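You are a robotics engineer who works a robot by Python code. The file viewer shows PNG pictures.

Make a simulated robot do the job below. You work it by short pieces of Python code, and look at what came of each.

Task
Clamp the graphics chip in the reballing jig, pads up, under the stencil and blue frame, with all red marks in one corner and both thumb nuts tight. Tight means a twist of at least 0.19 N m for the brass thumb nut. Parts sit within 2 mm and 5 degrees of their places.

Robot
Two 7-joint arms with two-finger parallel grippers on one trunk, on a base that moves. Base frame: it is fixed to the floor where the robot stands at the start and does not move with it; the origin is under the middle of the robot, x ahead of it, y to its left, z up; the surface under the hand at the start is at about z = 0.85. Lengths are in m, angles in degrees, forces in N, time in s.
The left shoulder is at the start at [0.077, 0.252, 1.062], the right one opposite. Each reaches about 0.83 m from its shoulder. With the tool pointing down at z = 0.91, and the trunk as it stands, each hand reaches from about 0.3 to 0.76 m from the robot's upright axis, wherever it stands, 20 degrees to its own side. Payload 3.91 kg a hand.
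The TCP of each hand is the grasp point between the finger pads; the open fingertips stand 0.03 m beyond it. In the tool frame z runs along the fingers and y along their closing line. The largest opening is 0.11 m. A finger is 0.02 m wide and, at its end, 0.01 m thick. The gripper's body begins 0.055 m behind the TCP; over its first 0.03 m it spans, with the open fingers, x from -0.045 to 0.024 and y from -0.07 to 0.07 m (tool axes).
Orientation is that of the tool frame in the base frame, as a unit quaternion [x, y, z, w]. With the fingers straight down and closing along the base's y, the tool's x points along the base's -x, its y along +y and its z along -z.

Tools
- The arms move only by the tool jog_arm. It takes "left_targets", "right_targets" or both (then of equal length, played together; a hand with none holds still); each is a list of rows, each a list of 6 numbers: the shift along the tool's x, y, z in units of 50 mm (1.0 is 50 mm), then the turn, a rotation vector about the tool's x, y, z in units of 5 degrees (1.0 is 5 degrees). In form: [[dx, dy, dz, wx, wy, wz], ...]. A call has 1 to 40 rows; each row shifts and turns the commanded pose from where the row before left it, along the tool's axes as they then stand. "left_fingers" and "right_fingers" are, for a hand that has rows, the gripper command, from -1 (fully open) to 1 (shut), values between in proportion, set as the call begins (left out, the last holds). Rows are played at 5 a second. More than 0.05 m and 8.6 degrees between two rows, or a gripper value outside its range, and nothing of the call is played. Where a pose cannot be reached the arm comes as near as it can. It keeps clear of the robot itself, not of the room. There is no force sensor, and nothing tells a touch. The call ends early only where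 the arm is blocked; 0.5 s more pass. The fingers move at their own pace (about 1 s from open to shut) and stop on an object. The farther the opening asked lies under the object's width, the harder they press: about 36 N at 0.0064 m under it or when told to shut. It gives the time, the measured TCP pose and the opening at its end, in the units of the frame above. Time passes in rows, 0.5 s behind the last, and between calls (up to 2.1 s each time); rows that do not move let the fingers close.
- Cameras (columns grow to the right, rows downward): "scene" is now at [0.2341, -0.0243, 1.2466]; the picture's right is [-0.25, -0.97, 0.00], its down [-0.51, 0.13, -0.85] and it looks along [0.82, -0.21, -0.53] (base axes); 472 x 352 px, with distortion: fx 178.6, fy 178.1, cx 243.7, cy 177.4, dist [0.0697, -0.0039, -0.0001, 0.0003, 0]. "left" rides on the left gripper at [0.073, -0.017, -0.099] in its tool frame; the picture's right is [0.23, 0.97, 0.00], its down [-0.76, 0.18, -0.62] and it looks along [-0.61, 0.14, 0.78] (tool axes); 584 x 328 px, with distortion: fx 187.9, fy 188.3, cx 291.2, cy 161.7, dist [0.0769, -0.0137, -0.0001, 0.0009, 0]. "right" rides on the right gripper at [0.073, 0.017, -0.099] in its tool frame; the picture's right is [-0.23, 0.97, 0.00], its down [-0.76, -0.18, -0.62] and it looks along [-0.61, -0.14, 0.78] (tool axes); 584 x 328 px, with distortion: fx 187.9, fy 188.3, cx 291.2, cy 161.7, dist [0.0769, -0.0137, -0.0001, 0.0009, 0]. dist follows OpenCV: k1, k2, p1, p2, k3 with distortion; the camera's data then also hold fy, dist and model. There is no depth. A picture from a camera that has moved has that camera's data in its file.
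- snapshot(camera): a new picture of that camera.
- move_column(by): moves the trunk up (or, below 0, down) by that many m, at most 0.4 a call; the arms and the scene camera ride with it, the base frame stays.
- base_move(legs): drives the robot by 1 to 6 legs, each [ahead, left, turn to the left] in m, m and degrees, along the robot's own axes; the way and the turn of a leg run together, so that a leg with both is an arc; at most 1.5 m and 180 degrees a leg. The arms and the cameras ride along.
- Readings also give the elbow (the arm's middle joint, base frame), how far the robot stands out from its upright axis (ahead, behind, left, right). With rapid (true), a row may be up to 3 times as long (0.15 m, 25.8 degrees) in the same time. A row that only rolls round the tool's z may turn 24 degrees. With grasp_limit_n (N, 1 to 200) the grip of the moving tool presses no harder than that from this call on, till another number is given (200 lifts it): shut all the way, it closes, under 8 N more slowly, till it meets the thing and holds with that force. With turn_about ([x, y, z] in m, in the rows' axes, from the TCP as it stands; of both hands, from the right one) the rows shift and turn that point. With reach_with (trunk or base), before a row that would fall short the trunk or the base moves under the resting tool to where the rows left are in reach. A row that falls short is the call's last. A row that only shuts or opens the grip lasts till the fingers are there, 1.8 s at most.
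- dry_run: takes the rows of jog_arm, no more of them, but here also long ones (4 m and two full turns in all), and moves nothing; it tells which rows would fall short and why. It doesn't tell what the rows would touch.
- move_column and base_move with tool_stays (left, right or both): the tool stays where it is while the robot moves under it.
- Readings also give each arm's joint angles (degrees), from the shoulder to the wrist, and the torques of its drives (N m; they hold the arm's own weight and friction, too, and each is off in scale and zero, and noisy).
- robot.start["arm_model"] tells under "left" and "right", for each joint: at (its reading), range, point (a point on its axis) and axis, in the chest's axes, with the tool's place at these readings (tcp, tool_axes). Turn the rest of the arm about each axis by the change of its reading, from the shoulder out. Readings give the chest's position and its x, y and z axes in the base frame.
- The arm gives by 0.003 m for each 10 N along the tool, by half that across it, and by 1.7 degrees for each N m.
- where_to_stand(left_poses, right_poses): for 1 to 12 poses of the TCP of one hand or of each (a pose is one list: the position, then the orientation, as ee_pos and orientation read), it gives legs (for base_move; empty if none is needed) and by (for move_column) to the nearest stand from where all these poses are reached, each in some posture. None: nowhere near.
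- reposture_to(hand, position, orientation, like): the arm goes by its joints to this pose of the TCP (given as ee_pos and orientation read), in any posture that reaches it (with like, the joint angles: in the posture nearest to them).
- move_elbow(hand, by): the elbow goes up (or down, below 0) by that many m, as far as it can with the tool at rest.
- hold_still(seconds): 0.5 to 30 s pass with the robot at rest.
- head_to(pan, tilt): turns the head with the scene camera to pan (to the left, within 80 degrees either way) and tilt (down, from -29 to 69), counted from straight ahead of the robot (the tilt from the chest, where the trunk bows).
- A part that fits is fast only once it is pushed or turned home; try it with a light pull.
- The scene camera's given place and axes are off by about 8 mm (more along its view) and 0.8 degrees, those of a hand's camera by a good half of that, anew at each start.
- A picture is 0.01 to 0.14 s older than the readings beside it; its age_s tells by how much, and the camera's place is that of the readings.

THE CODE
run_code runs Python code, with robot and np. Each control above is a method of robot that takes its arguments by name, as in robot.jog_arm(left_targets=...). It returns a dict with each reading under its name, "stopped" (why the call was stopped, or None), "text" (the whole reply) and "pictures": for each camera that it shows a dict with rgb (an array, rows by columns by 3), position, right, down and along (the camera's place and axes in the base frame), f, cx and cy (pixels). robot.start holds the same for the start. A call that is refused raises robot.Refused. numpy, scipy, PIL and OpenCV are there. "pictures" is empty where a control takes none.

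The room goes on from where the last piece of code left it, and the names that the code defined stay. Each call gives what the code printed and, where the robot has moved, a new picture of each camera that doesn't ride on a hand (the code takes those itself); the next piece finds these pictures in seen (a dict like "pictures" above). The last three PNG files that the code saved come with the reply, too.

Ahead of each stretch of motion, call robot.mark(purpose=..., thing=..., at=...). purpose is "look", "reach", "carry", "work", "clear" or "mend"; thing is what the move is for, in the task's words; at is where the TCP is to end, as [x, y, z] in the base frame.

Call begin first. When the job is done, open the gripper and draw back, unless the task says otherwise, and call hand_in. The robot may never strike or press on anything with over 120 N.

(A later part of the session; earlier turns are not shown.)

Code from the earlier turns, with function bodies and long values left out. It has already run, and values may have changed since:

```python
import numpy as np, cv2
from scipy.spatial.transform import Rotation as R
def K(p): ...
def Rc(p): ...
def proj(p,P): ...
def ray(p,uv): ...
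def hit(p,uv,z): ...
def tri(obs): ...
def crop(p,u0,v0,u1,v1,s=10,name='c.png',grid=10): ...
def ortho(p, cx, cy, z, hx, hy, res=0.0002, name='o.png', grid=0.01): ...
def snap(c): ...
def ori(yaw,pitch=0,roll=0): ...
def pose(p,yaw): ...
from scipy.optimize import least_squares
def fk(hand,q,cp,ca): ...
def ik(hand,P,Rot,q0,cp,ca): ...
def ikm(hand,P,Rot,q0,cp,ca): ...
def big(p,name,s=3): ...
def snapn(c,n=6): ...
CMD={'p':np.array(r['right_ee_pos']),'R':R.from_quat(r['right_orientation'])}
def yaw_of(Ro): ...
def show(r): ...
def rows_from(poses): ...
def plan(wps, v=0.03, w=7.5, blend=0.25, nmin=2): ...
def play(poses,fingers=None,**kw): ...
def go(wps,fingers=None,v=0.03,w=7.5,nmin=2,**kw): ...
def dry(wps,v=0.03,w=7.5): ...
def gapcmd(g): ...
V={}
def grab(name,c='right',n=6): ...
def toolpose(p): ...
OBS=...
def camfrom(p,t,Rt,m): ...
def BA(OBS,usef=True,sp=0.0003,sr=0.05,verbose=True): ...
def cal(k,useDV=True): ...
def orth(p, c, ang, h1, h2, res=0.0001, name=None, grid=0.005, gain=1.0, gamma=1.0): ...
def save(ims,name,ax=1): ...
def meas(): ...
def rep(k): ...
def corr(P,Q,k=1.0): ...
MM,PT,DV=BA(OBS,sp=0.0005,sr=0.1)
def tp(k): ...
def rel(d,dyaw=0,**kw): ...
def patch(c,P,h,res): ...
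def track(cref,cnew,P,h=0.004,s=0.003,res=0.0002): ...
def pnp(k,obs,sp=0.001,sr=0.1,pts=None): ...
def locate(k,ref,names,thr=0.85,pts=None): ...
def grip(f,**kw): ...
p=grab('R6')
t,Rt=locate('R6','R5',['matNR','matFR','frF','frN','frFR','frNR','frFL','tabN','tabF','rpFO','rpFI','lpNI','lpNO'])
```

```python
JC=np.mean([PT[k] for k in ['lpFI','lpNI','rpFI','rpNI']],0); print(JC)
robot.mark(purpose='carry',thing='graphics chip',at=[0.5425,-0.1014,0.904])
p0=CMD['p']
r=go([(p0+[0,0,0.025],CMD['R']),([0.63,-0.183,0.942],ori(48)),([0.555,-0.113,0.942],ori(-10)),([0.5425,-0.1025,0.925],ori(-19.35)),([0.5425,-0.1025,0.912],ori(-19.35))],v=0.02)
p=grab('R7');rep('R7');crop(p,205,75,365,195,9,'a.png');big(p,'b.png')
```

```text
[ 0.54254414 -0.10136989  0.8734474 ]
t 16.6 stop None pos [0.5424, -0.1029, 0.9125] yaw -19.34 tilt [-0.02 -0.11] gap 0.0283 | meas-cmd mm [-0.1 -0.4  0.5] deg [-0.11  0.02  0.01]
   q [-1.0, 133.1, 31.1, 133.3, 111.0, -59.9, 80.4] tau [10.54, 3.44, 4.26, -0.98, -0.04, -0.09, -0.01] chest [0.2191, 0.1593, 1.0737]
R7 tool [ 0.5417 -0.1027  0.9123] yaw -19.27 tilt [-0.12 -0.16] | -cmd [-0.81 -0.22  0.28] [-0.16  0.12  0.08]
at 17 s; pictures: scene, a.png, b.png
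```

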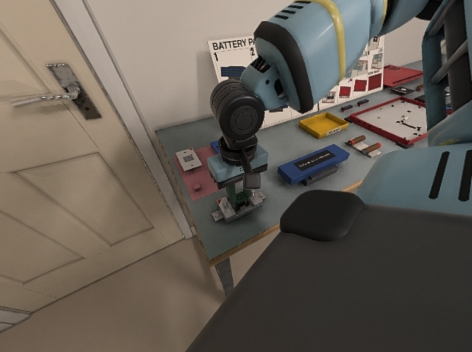

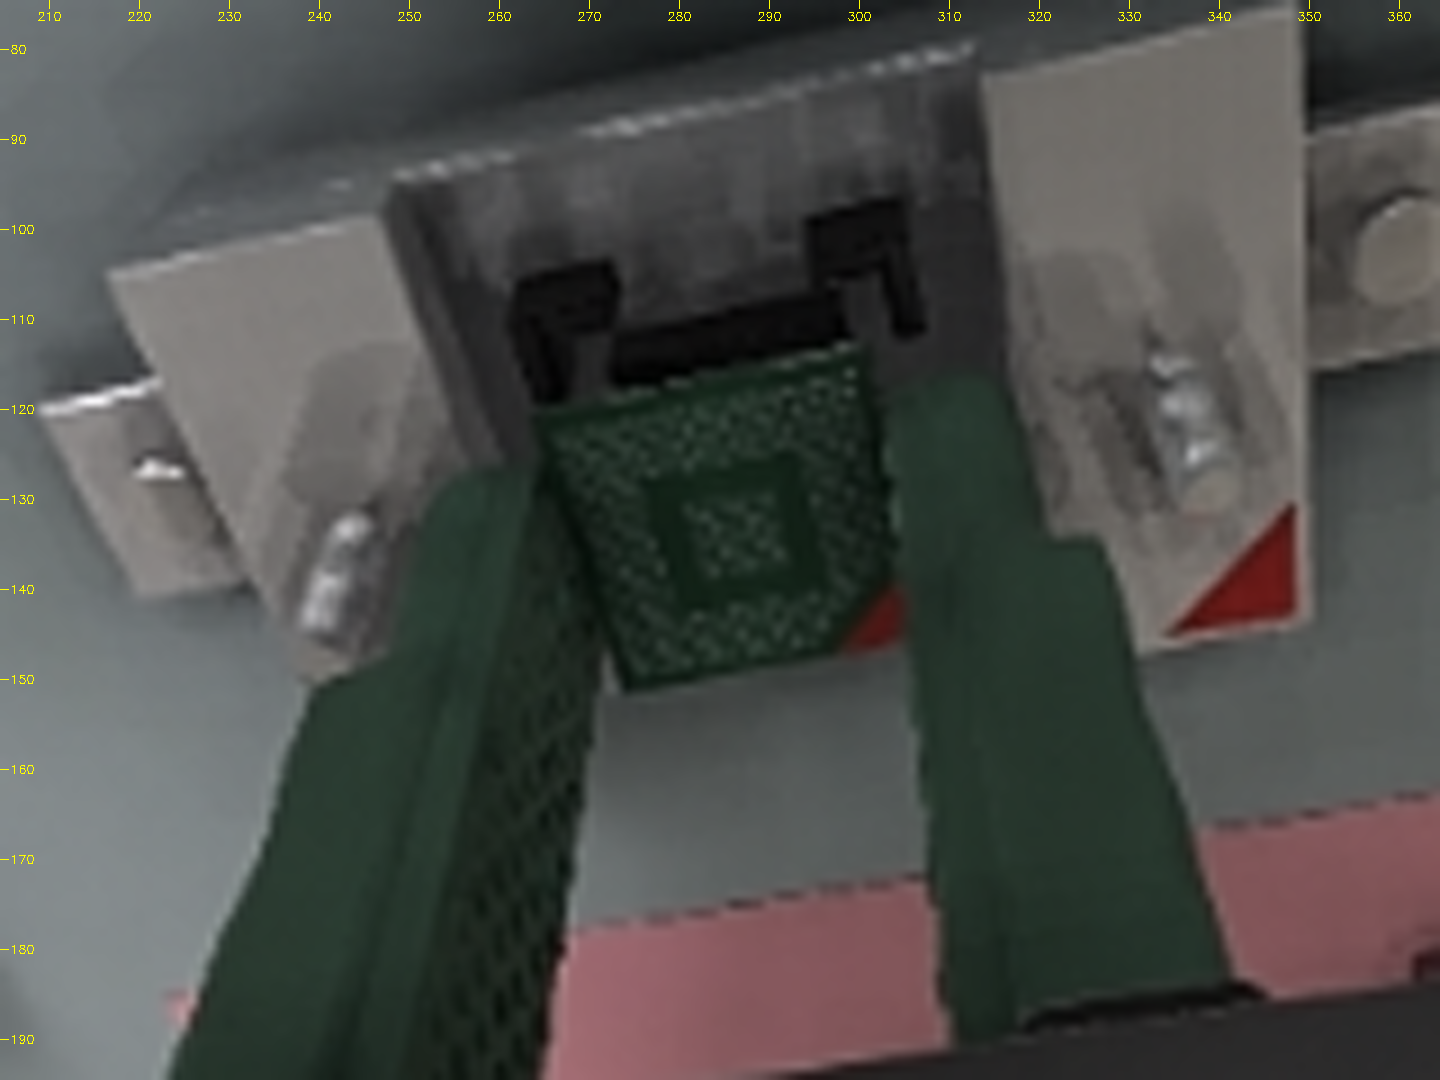

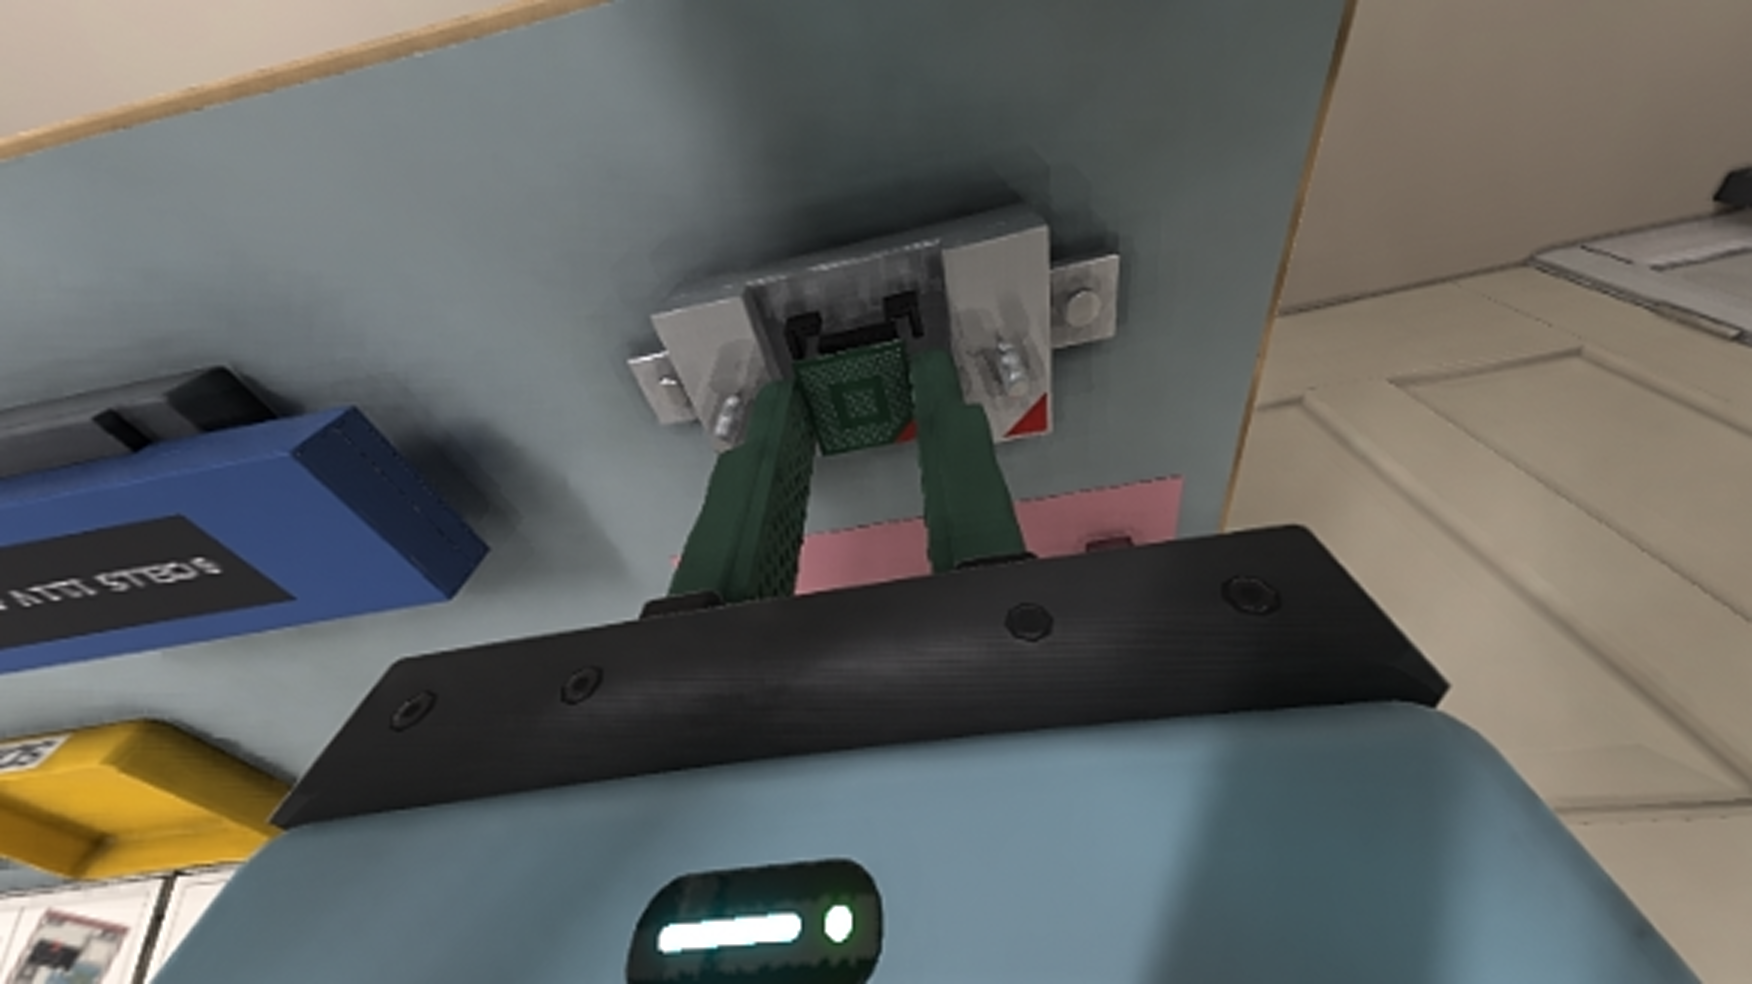

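```python
OBS['R7']={'rpNO':(216.2,104.7),'rpNI':(246.7,98.4),'lpNI':(313.4,82.8),'lpFO':(350.5,144.1),'lpNO':(348.8,74.2),'tabN':(208.6,119.4),'tabF':(219.9,141.3),'matNL':(393.8,158.2)}
for k in ['R5','R6']: OBS[k]={n:tuple(u) for n,u in V[k]['obs'].items()}
MM,PT,DV=BA(OBS,sp=0.0008,sr=0.07)
post=np.array([PT[k] for k in ['lpFI','lpNI','rpFI','rpNI','lpFO','lpNO','rpFO','rpNO']]); JC=post.mean(0)
d=post[[0,1,4,5]].mean(0)-post[[2,3,6,7]].mean(0); JA=np.degrees(np.arctan2(d[1],d[0]))-90; print(JC,JA)
t,Rt=tp('R7'); t5,R5_=tp('R5'); t6,R6_=tp('R6')
cz=R6_.inv().apply(PT['chip']-t6)[2]; print(cz)
E1=np.array([np.cos(np.radians(JA)),np.sin(np.radians(JA)),0]);E2=np.array([-E1[1],E1[0],0])
print('tool rel jig',(t-JC)@E1,(t-JC)@E2,(t-JC)[2],yaw_of(Rt)-JA)
save([orth(cal('R7'),JC,JA,0.033,0.055,0.0001,gamma=0.6),orth(cal('R7'),[JC[0],JC[1],t[2]-cz],JA,0.02,0.055,0.0001,gamma=0.6)],'a.png',0)
```

```text
cost 37.8 m mm [ 0.18  3.15 -2.02] deg [-0.3   0.48 -0.54] sd [0.5  0.42 1.2 ] [0.12 0.13 0.12] fg [-0.88  0.79  0.1 ]
R0 [0.27 0.23 0.28] [ 0.01 -0.02  0.01]
R1 [ 0.35 -0.89  0.11] [-0.03 -0.01  0.02]
R2 [-0.64  0.35  0.05] [0.01 0.   0.03]
R3 [ 1.3  -0.43 -0.41] [-0.04 -0.02 -0.03]
R4 [-0.72  0.14 -1.53] [0.01 0.01 0.02]
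R7 [0.41 0.47 0.08] [ 0.02 -0.   -0.02]
R5 [-0.58 -0.19  0.76] [ 0.02  0.   -0.02]
R6 [-0.22  0.22  0.3 ] [-0.02  0.01  0.  ]
chip [ 0.6548 -0.2057  0.8514]
chipFL [ 0.674  -0.1981  0.8511]
chipNL [ 0.6478 -0.1851  0.8489]
frF [ 0.7743 -0.247   0.8656]
frFL [ 0.7948 -0.2249  0.8658]
frFR [ 0.7748 -0.2768  0.8665]
frN [ 0.7032 -0.2217  0.8652]
frNR [ 0.6831 -0.244   0.8649]
lpFI [ 0.5781 -0.0867  0.872 ]
lpFO [ 0.5866 -0.0636  0.8726]
lpNI [ 0.5236 -0.0676  0.8725]
lpNO [ 0.5315 -0.0444  0.8724]
matFR [ 0.7774 -0.2899  0.85  ]
matNL [ 0.6454 -0.032   0.85  ]
matNR [ 0.5797 -0.2204  0.8494]
nut1 [ 0.6655 -0.1391  0.8632]
nut2 [ 0.7081 -0.1595  0.8629]
rpFI [ 0.5613 -0.1344  0.8724]
rpFO [ 0.5533 -0.1577  0.8726]
rpNI [ 0.5066 -0.1154  0.8724]
rpNO [ 0.4987 -0.1385  0.8721]
tabF [ 0.5294 -0.1726  0.855 ]
tabN [ 0.5075 -0.1647  0.8543]
{'R0': {'chip': [0.2, 0.2], 'nut1': [-0.1, -0.0], 'matNR': [0.0, -0.1]}, 'R1': {'rpNO': [-0.2, 0.1], 'rpNI': [0.1, 0.2], 'rpFI': [-0.2, 0.0], 'rpFO': [-0.0, -0.0], 'lpNI': [0.4, -0.3], 'lpNO': [-0.3, -0.1], 'lpFO': [-0.1, -0.2], 'lpFI': [0.2, 0.1], 'matNR': [-0.1, 0.3], 'matNL': [0.0, -0.1], 'matFR': [0.0, -0.2], 'chip': [0.1, 0.2], 'nut1': [-0.0, 0.2], 'nut2': [0.0, 0.0], 'frN': [-0.0, -0.1], 'frF': [-0.1, -0.1]}, 'R2': {'rpNO': [0.2, 0.2], 'rpNI': [-0.2, 0.0], 'rpFI': [-0.0, -0.2], 'rpFO': [-0.0, 0.0], 'lpNI': [-0.2, -0.4], 'lpNO': [0.2, -0.0], 'lpFO': [0.1, 0.3], 'lpFI': [-0.0, 0.1], 'tabN': [0.1, -0.0], 'tabF': [-0.4, -0.1], 'matNR': [0.2, -0.0], 'matNL': [-0.1, 0.1], 'chip': [0.3, 0.3], 'nut1': [-0.0, -0.1], 'frN': [0.0, -0.0]}, 'R3': {'chip': [0.1, -0.1], 'nut1': [0.0, 0.1], 'nut2': [0.0, -0.0], 'frN': [0.1, 0.1], 'frF': [-0.1, 0.0], 'matFR': [-0.1, -0.4], 'matNR': [-0.2, 0.1], 'rpFO': [0.2, -0.1], 'rpNO': [0.1, -0.1], 'rpNI': [-0.3, 0.3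], 'rpFI': [-0.3, 0.1], 'lpFI': [0.1, -0.1], 'lpNI': [0.1, -0.3], 'lpNO': [-0.1, 0.0], 'tabN': [0.0, 0.1], 'tabF': [0.3, -0.1], 'frFR': [0.1, 0.3], 'frNR': [0.1, 0.2], 'frFL': [-0.1, -0.1], 'chipFL': [-0.1, -0.0], 'chipNL': [-0.1, -0.0]}, 'R4': {'tabN': [0.0, -0.1], 'tabF': [-0.3, 0.2], 'rpFO': [0.0, 0.0], 'rpNI': [0.0, 0.0], 'rpFI': [0.0, 0.1], 'lpNI': [-0.0, 0.1], 'lpNO': [0.1, -0.2], 'matFR': [0.1, 0.3], 'frF': [0.0, -0.0], 'frN': [0.0, -0.0], 'frFR': [-0.1, -0.3], 'frNR': [-0.0, -0.1], 'frFL': [0.1, 0.1], 'matNR': [0.1, -0.2], 'chip': [0.1, -0.2], 'chipFL': [-0.0, 0.1], 'chipNL': [-0.0, 0.0]}, 'R7': {'rpNO': [-0.0, -0.1], 'rpNI': [-0.3, -0.3], 'lpNI': [0.1, 0.4], 'lpFO': [-0.0, -0.1], 'lpNO': [0.1, 0.1], 'tabN': [0.0, 0.1], 'tabF': [0.1, -0.0], 'matNL': [0.1, -0.0]}, 'R5': {'chipFL': [0.1, -0.0], 'chipNL': [0.1, -0.0], 'matNR': [0.0, -0.0], 'matFR': [-0.1, -0.0], 'frF': [0.1, -0.0], 'frN': [-0.3, -0.1], 'frFR': [-0.1, -0.0], 'frNR': [0.1, -0.1], 'frFL': [0.1, 0.1], 'tabN': [-0.1, 0.2], 'tabF': [0.1, 0.1], 'rpFO': [-0.2, -0.0], 'rpFI': [-0.0, 0.0], 'lpNI': [0.4, -0.1], 'lpNO': [-0.0, -0.1]}, 'R6': {'matNR': [0.1, 0.1], 'matFR': [0.1, -0.0], 'frF': [-0.1, 0.1], 'frN': [0.1, 0.1], 'frFR': [0.1, 0.1], 'frNR': [-0.1, 0.1], 'frFL': [-0.1, -0.1], 'tabN': [0.0, -0.2], 'tabF': [0.0, -0.2], 'rpFO': [0.1, 0.0], 'rpFI': [0.1, -0.1], 'lpNI': [-0.5, 0.2], 'lpNO': [0.1, 0.1]}, 'f': [[0.3, -0.0], [0.1, -0.4], [0.3, -0.1], [-0.0, -0.1], [-0.3, -0.1], [0.2, 0.3], [-0.2, 0.3], [-0.1, 0.1], [-0.2, -0.3], [-0.2, 0.4]]}
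[ 0.54246621 -0.10105028  0.8723861 ] -19.419645647773862
0.028800859131227093
tool rel jig 5.912475950337527e-05 -0.0012520334956326734 0.03997936483551823 0.1299360899302684
at 17 s; pictures: a.png
```

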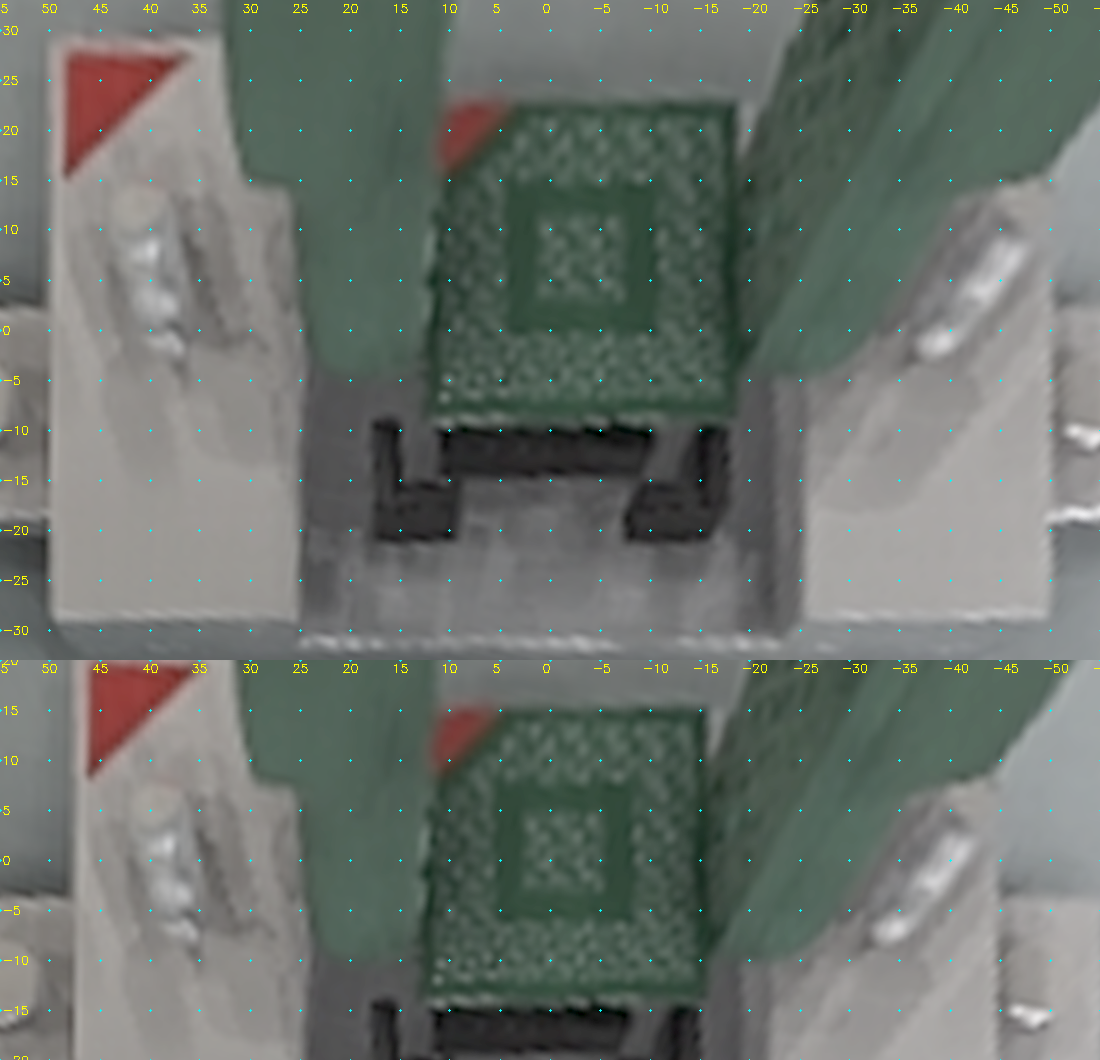

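```python
rel(-0.0007*E1+0.0013*E2+[0,0,-0.0088],v=0.006)
JN=['rpNO','rpNI','lpNI','lpFO','lpNO','tabN','tabF','matNL']
def jigrel(k):
    t,Rt=tp(k); z=Rt.apply([0,0,1]); print('tool rel jig mm',np.round([(t-JC)@E1*1e3,(t-JC)@E2*1e3,(t-JC)[2]*1e3],2),'dyaw %.2f'%(yaw_of(Rt)-JA),'tilt',np.round(np.degrees([z@E1,z@E2]),2))
p=grab('R8');t,Rt=locate('R8','R7',JN);jigrel('R8')
save([orth(cal('R8'),JC,JA,0.033,0.055,0.0001,gamma=0.6),orth(cal('R8'),[JC[0],JC[1],t[2]-cz],JA,0.02,0.055,0.0001,gamma=0.6)],'a.png',0)
```

```text
t 17.7 stop None pos [0.5417, -0.102, 0.9037] yaw -19.34 tilt [-0.02 -0.11] gap 0.0283 | meas-cmd mm [-0.6 -1.   0.5] deg [-0.11  0.02  0.01]
   q [-2.3, 133.6, 30.7, 133.6, 109.7, -58.5, 81.3] tau [10.17, 3.36, 4.29, -1.32, -0.1, -0.03, -0.05] chest [0.2191, 0.1593, 1.0737]
R8 pnp dv [ 0.34 -0.53  0.48] [-0.01 -0.01 -0.05] res {'rpNO': [0.0, 0.1], 'rpNI': [-0.2, -0.1], 'lpNI': [0.2, -0.1], 'lpFO': [0.0, 0.1], 'lpNO': [-0.0, -0.1], 'tabN': [0.2, 0.2], 'tabF': [-0.2, -0.1], 'matNL': [-0.2, 0.1]}
  tool [ 0.5419 -0.1012  0.9037] yaw -19.27 tilt [-0.13 -0.03] -cmd [-0.35 -0.11  0.54]
tool rel jig mm [-0.47 -0.28 31.35] dyaw 0.15 tilt [-0.11 -0.08]
at 18 s; pictures: scene, a.png
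```

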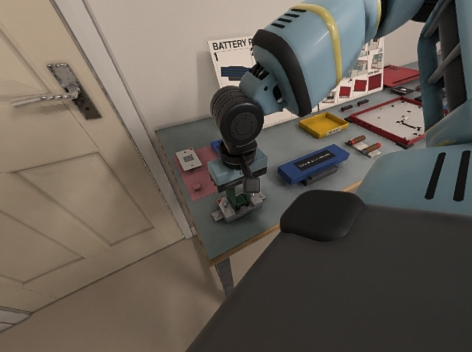

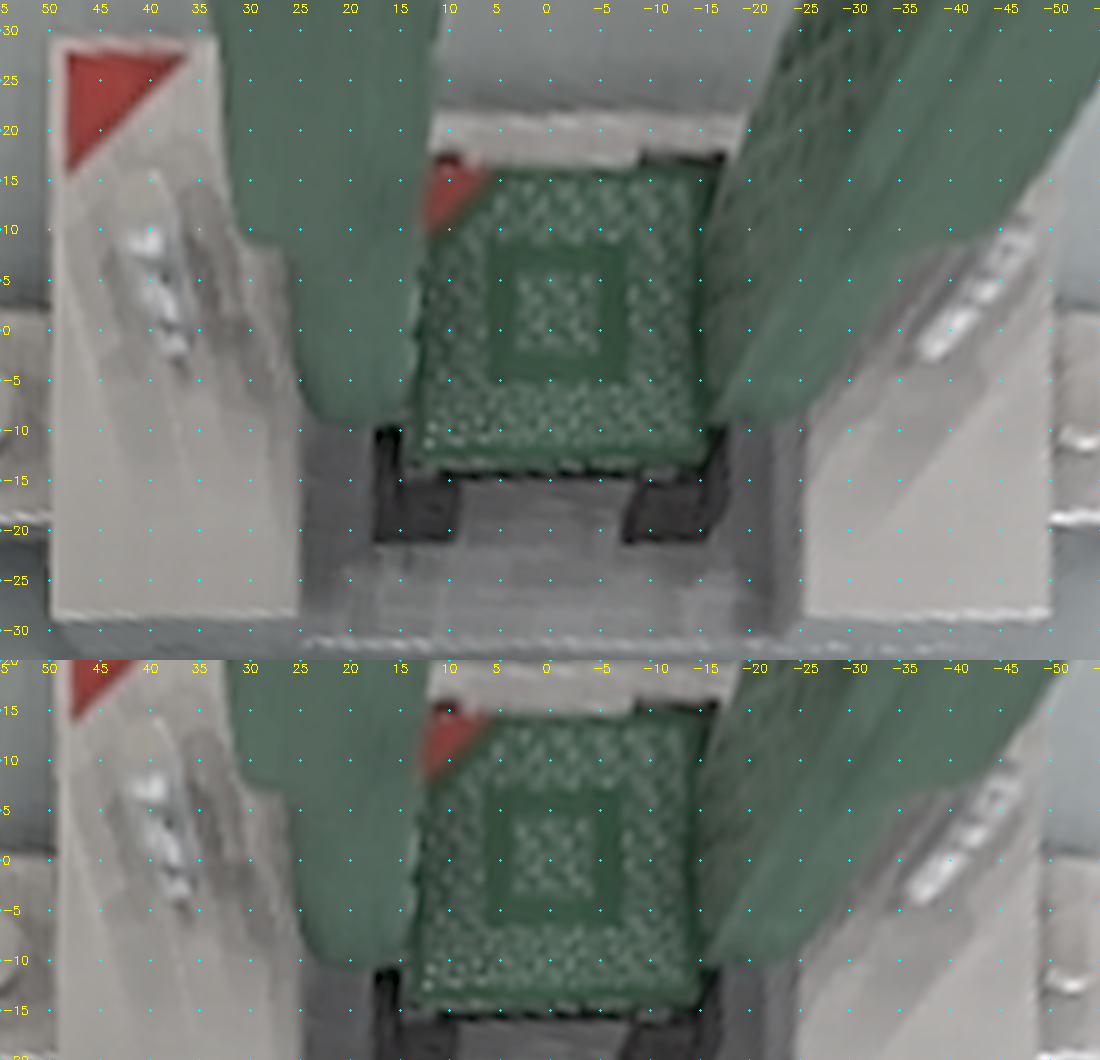

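```python
rel(-0.0002*E1+0.0005*E2+[0,0,-0.0016])
p=grab('R9');t,Rt=locate('R9','R8',JN);jigrel('R9')
a=orth(cal('R9'),JC,JA,0.03,0.055,0.0001,gamma=0.6)
robot.mark(purpose='clear',thing='graphics chip',at=[0.542,-0.101,0.902])
grip(gapcmd(0.036))
p=grab('R10');t,Rt=locate('R10','R9',JN);jigrel('R10')
save([a,orth(cal('R10'),JC,JA,0.03,0.055,0.0001,gamma=0.6)],'a.png',0)
```

```text
t 18.5 stop None pos [0.5418, -0.102, 0.9035] yaw -19.34 tilt [ 0.11 -0.02] gap 0.0283 | meas-cmd mm [-0.4 -1.5  1.9] deg [-0.02 -0.11  0.01]
   q [-2.3, 133.6, 30.7, 133.6, 109.5, -58.4, 81.4] tau [7.67, 4.02, 3.93, 0.3, 0.35, 0.49, -0.01] chest [0.2189, 0.1593, 1.0737]
R9 pnp dv [ 0.5  -0.51  0.31] [-0.01  0.02 -0.02] res {'rpNO': [0.1, 0.0], 'rpNI': [0.0, -0.1], 'lpNI': [0.1, -0.1], 'lpFO': [0.0, 0.0], 'lpNO': [-0.0, 0.2], 'tabN': [-0.2, 0.0], 'tabF': [0.0, -0.0], 'matNL': [0.0, -0.1]}
  tool [ 0.5421 -0.1012  0.9034] yaw -19.27 tilt [-0.04 -0.  ] -cmd [-0.18 -0.71  1.77]
tool rel jig mm [-0.32 -0.28 30.99] dyaw 0.14 tilt [-0.04 -0.02]
t 19.1 stop None pos [0.5414, -0.1015, 0.9037] yaw -19.34 tilt [ 0.11 -0.02] gap 0.0365 | meas-cmd mm [-0.8 -1.   2.1] deg [-0.02 -0.11  0.01]
   q [-2.3, 133.6, 30.7, 133.7, 109.5, -58.4, 81.4] tau [8.52, 3.82, 3.54, -0.71, -0.07, 0.04, -0.01] chest [0.2188, 0.1594, 1.0737]
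R10 pnp dv [ 0.4  -0.44  0.46] [-0.05 -0.01 -0.07] res {'rpNO': [-0.1, -0.0], 'rpNI': [0.1, 0.0], 'lpNI': [0.1, -0.0], 'lpFO': [0.0, -0.1], 'lpNO': [0.0, -0.1], 'tabN': [0.1, 0.0], 'tabF': [-0.0, 0.2], 'matNL': [-0.8, 0.2]}
  tool [ 0.5416 -0.1007  0.9037] yaw -19.30 tilt [-0.03 -0.02] -cmd [-0.6  -0.17  2.09]
tool rel jig mm [-0.89  0.08 31.3 ] dyaw 0.12 tilt [-0.02 -0.03]
at 19 s; pictures: scene, a.png
```

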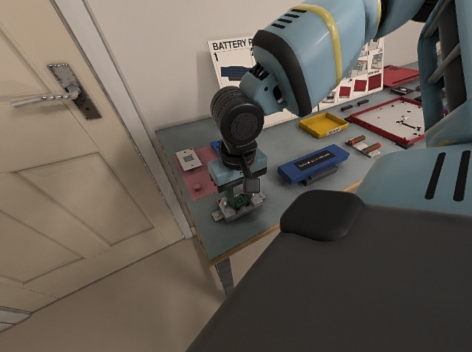

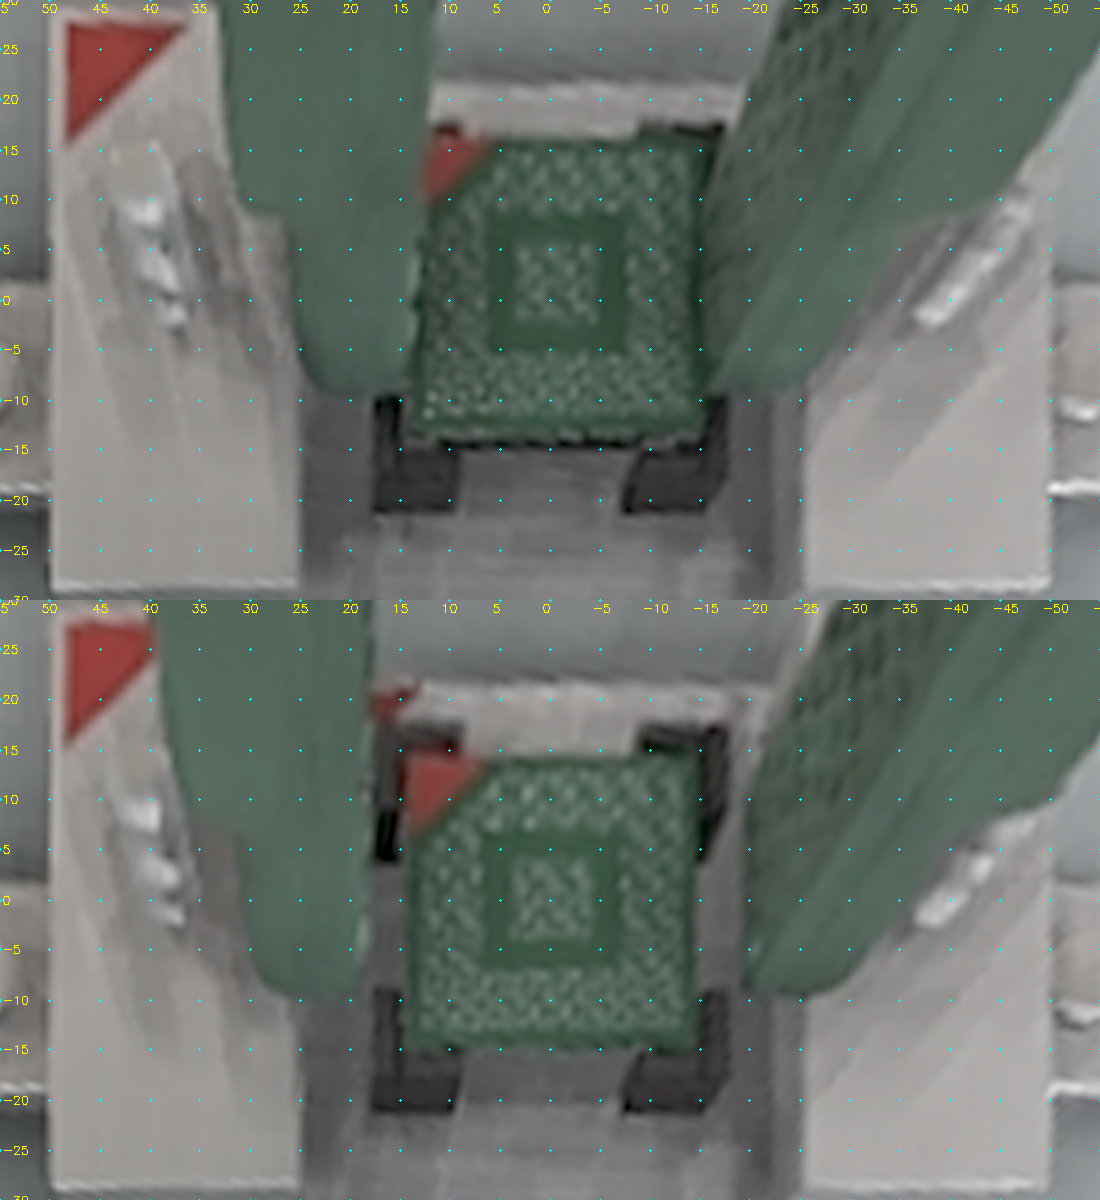

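```python
c=cal('R1')
for z in [0.852,0.856,0.860,0.864,0.868]:
    a=hit(c,(318.7,158.8),z);b=hit(c,(313.1,180.0),z);d=b-a
    print(z,np.round((a+b)/2,4),round(np.linalg.norm(d),4),round(np.degrees(np.arctan2(d[1],d[0])),2))
print('frame holes',np.linalg.norm(PT['frF']-PT['frN']))
# scene camera pose from known points
so={'frN':(227.7,153.1),'frF':(218.5,141.3),'nut1':(217.0,172.0),'nut2':(212.3,162.2),'matNR':(256.8,173.8),'matNL':(193.0,201.5),'lpFO':(216.0,199.7),'lpNO':(226.4,217.8),'rpNO':(262.3,201.0),'rpFO':(250.7,185.4),'chip':(235.6,165.0)}
def fitcam(p,obs):
    X=np.array([PT[n] for n in obs]);U=np.array(list(obs.values()))
    def mk(d):
        q=dict(p);q['position']=p['position']+d[:3];q['right'],q['down'],q['along']=R.from_rotvec(d[3:]).apply(Rc(p));return q
    s=least_squares(lambda d:np.r_[((proj(mk(d),X)-U)/0.3).ravel(),d[:3]/0.008,d[3:]/0.014],np.zeros(6),x_scale=0.001)
    print(np.round(s.x[:3]*1e3,1),np.round(np.degrees(s.x[3:]),2),np.round(s.fun[:-6]*0.3,1)); return mk(s.x),s.x
SC,SD=fitcam(V['S1'],so)
print(tri([(c,(318.7,158.8)),(SC,(191.6,164.8))]),tri([(c,(313.1,180.0)),(SC,(184.3,151.5))]))
save([orth(k,[0.77,-0.12,0.862],-19,0.06,0.04,0.00012,grid=0.01) for k in [c,SC]],'a.png')
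crop(V['R3'],190,175,290,215,12,'b.png');
```

```text
0.852 [ 0.7925 -0.1238  0.852 ] 0.0777 -19.41
0.856 [ 0.7889 -0.1237  0.856 ] 0.0769 -19.41
0.86 [ 0.7853 -0.1236  0.86  ] 0.0761 -19.41
0.864 [ 0.7817 -0.1235  0.864 ] 0.0753 -19.41
0.868 [ 0.7781 -0.1234  0.868 ] 0.0745 -19.41
frame holes 0.0754770273344113
[ 0.2 -1.9  6.7] [ 1.21  0.59 -0.41] [ 0.  -0.1 -0.1 -0.1  0.1  0.1  0.3  0.3  0.1  0.3 -0.2 -0.7  0.   0.4
 -0.1  0.3  0.3 -0.5 -0.1 -0.3 -0.2  0.2]
(array([ 0.74846795, -0.11084267,  0.86197853]), [array([0.1, 0.2]), array([0.1, 0.1])]) (array([ 0.81997896, -0.13607373,  0.86170516]), [array([0.1, 0.1]), array([0.1, 0.1])])
at 19 s; pictures: a.png, b.png
```

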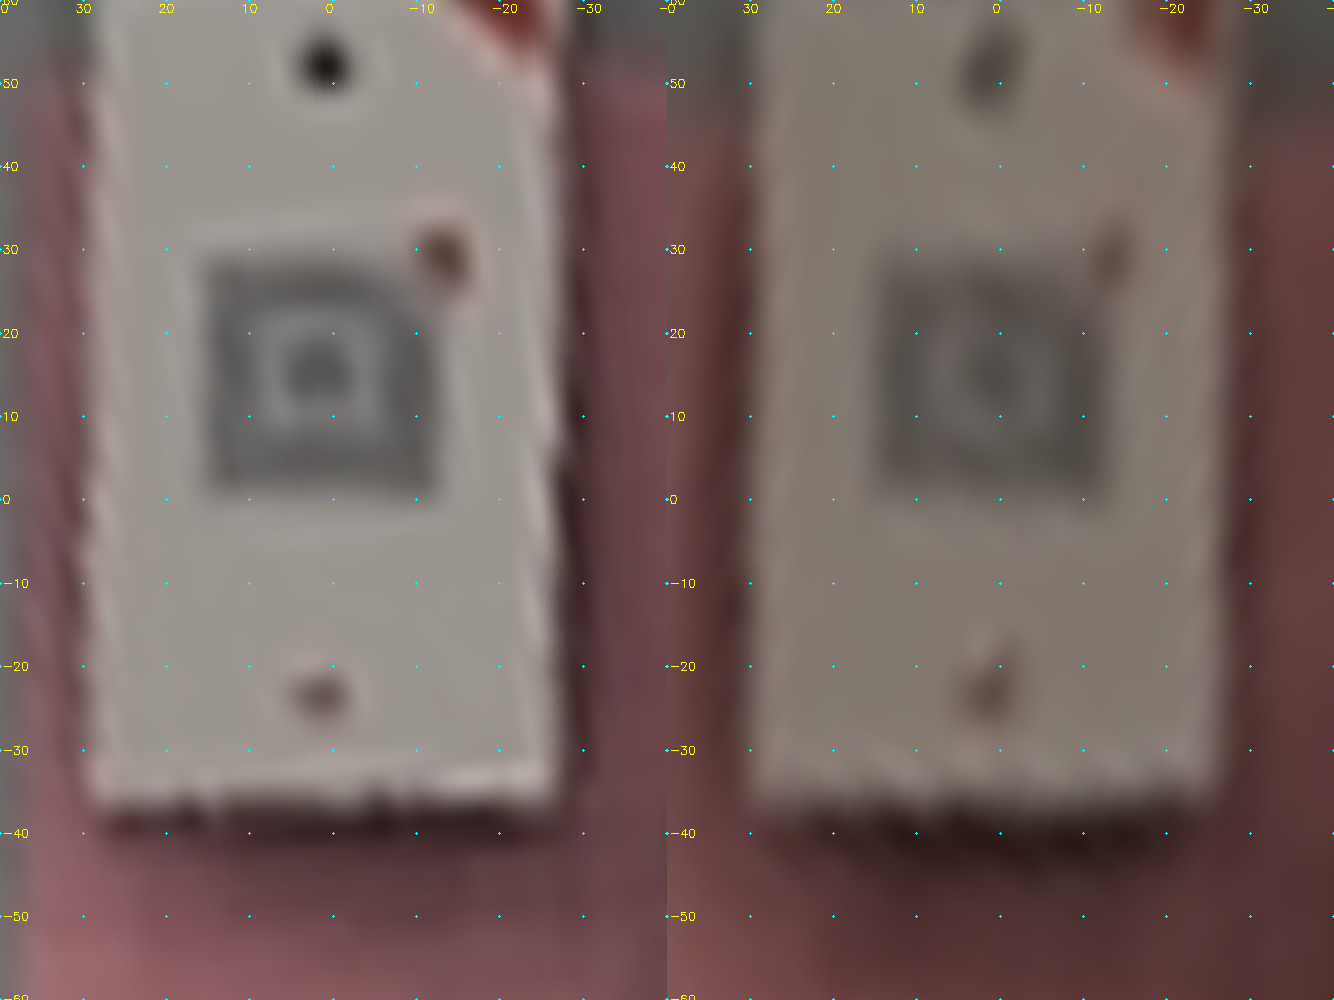

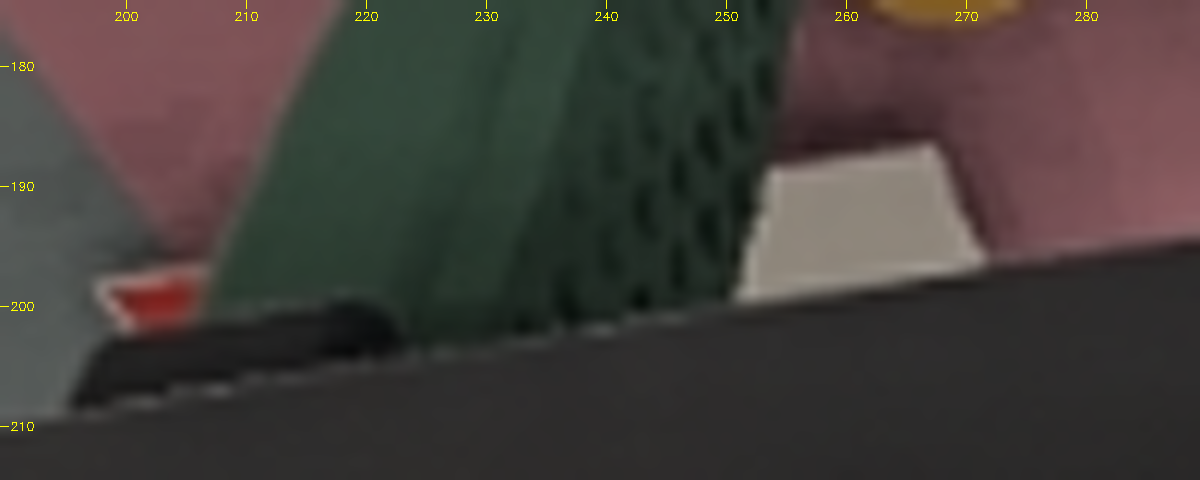

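```python
p0=CMD['p']
w=[(p0+[0,0,0.04],CMD['R']),([0.60,-0.107,0.955],ori(-19.4)),([0.765,-0.122,0.94],ori(-19.4)),([0.784,-0.124,0.915],ori(-19.4))]
dry(w+[([0.784,-0.124,0.888],ori(-19.4)),([0.784,-0.124,0.94],ori(-19.4)),([0.5425,-0.101,0.95],ori(70.6)),([0.5425,-0.101,0.9],ori(70.6))])
print('poster corner',hit(cal('R4'),(64,102),0.85),hit(cal('R3'),(107.5,76),0.85))
```

```text
every row is in reach
poster corner [ 0.77071816 -0.3141634   0.85      ] [ 0.77122428 -0.31390954  0.85      ]
at 19 s; pictures: scene
```

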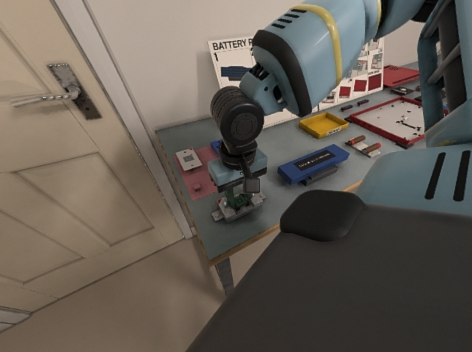

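```python
robot.mark(purpose='reach',thing='stencil',at=[0.784,-0.124,0.889])
p0=CMD['p']
go([(p0+[0,0,0.04],CMD['R']),([0.58,-0.105,0.955],ori(-19.4)),([0.745,-0.12,0.945],ori(-19.4))],v=0.03)
p=grab('R11');rep('R11');big(p,'a.png')
go([([0.78,-0.1235,0.925],ori(-19.4)),([0.784,-0.124,0.905],ori(-19.4))],fingers=gapcmd(0.072),v=0.02)
p=grab('R12');rep('R12');big(p,'b.png')
```

```text
t 21.7 stop None pos [0.7434, -0.1207, 0.9451] yaw -19.34 tilt [0. 0.] gap 0.0365 | meas-cmd mm [-1.6 -0.7  0.1] deg [0.   0.   0.06]
   q [-28.3, 142.0, 55.6, 84.6, 114.8, -78.3, 56.0] tau [16.7, 2.1, 5.45, -1.86, -0.18, 0.01, 0.0] chest [0.2198, 0.1579, 1.0742]
R11 tool [ 0.7439 -0.1186  0.9461] yaw -19.23 tilt [-0.11  0.05] | -cmd [-1.07  1.39  1.14] [0.05 0.11 0.17]
t 23.2 stop None pos [0.7829, -0.1267, 0.9042] yaw -19.34 tilt [-0.02 -0.11] gap 0.0723 | meas-cmd mm [-1.1 -2.7 -0.8] deg [-0.11  0.02  0.06]
   q [-37.4, 145.6, 59.6, 73.4, 111.7, -77.9, 51.1] tau [18.33, 1.26, 5.39, -1.25, -0.18, 0.0, 0.01] chest [0.2195, 0.1587, 1.0721]
R12 tool [ 0.7834 -0.125   0.9036] yaw -19.22 tilt [-0.02  0.07] | -cmd [-0.61 -0.97 -1.37] [0.07 0.02 0.18]
at 23 s; pictures: scene, a.png, b.png
```

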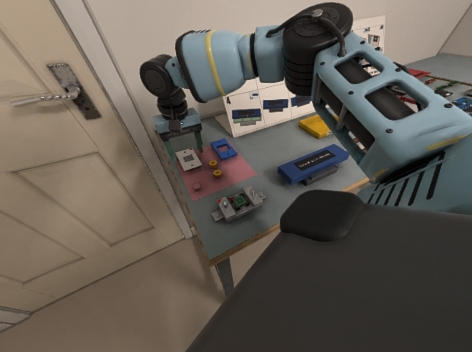

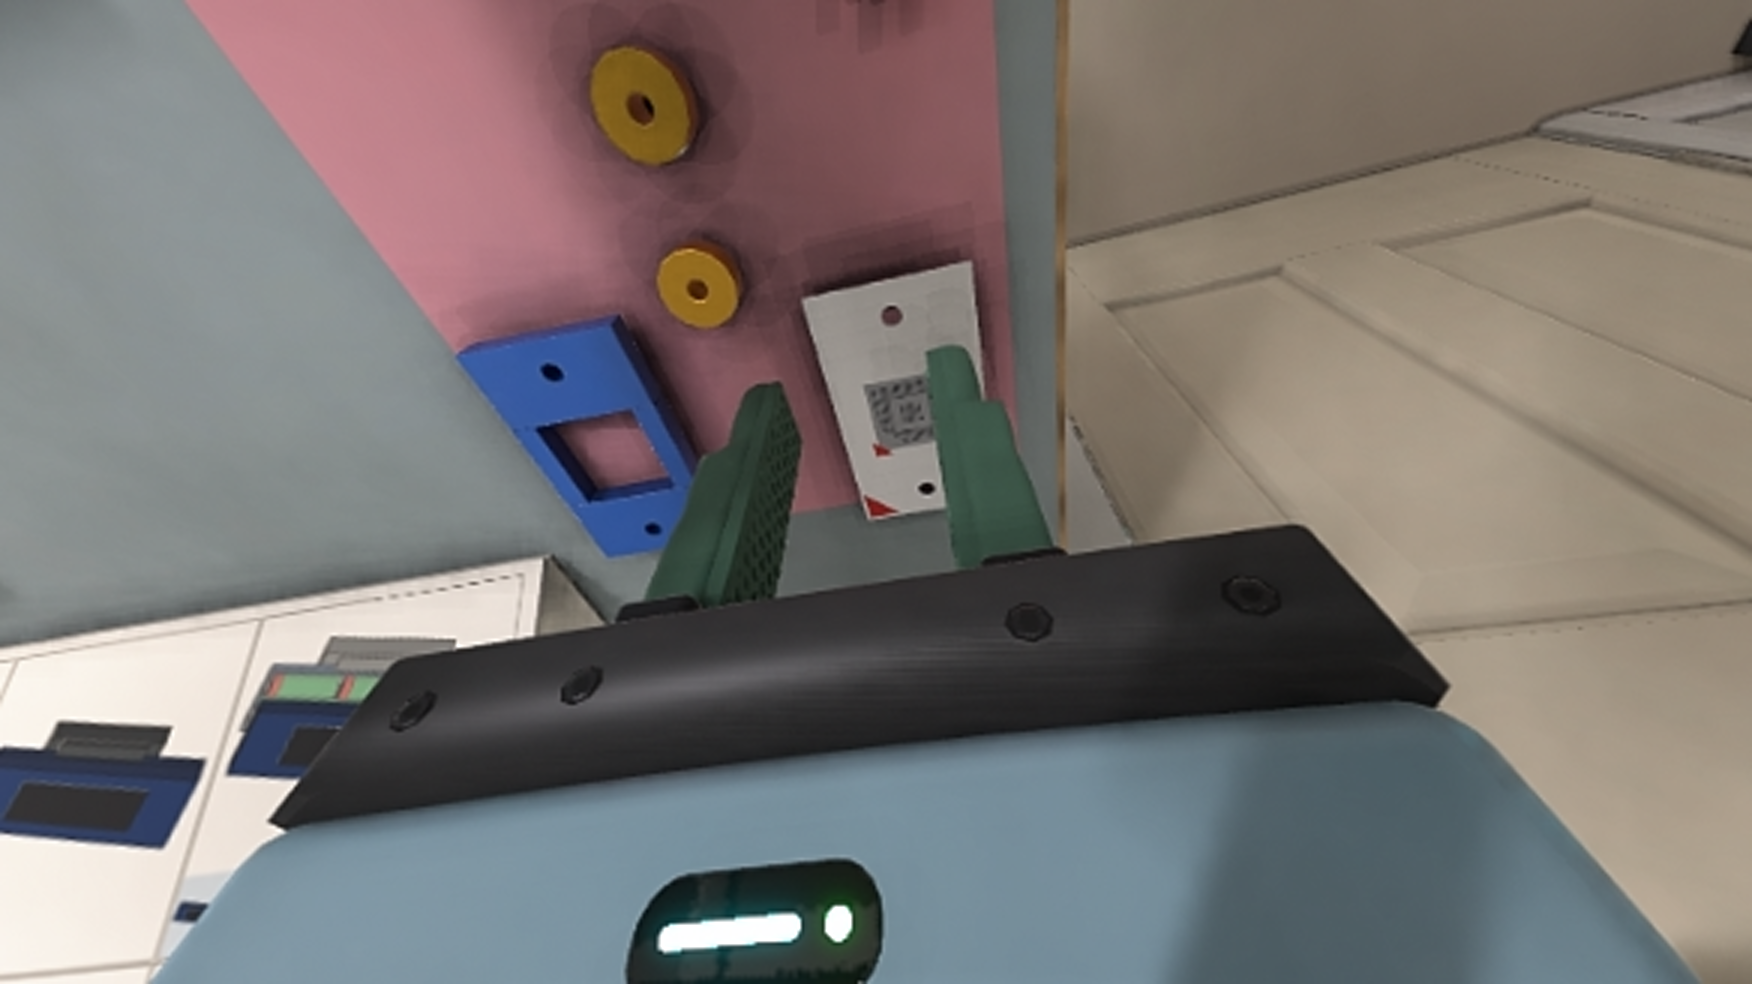

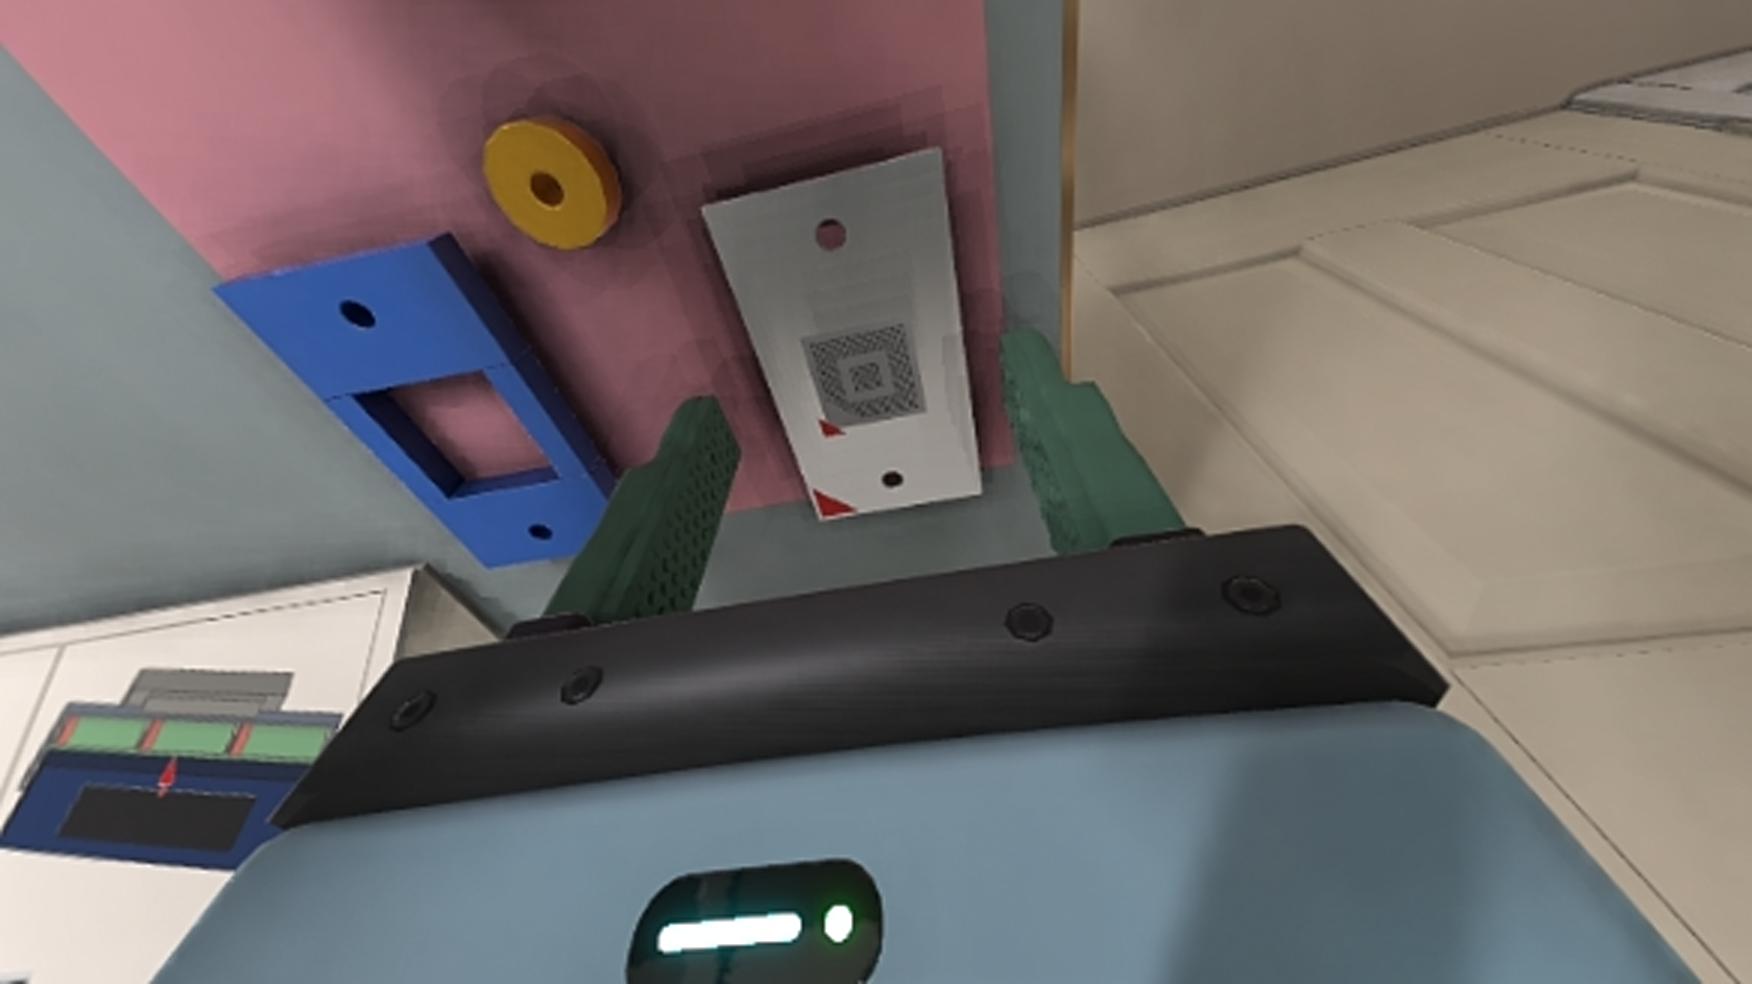

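```python
crop(V['R12'],225,40,345,180,8,'a.png');crop(V['R12'],65,30,225,195,7,'b.png');crop(V['R11'],145,10,335,190,7,'c.png');
```

```text
at 23 s; pictures: a.png, b.png, c.png
```

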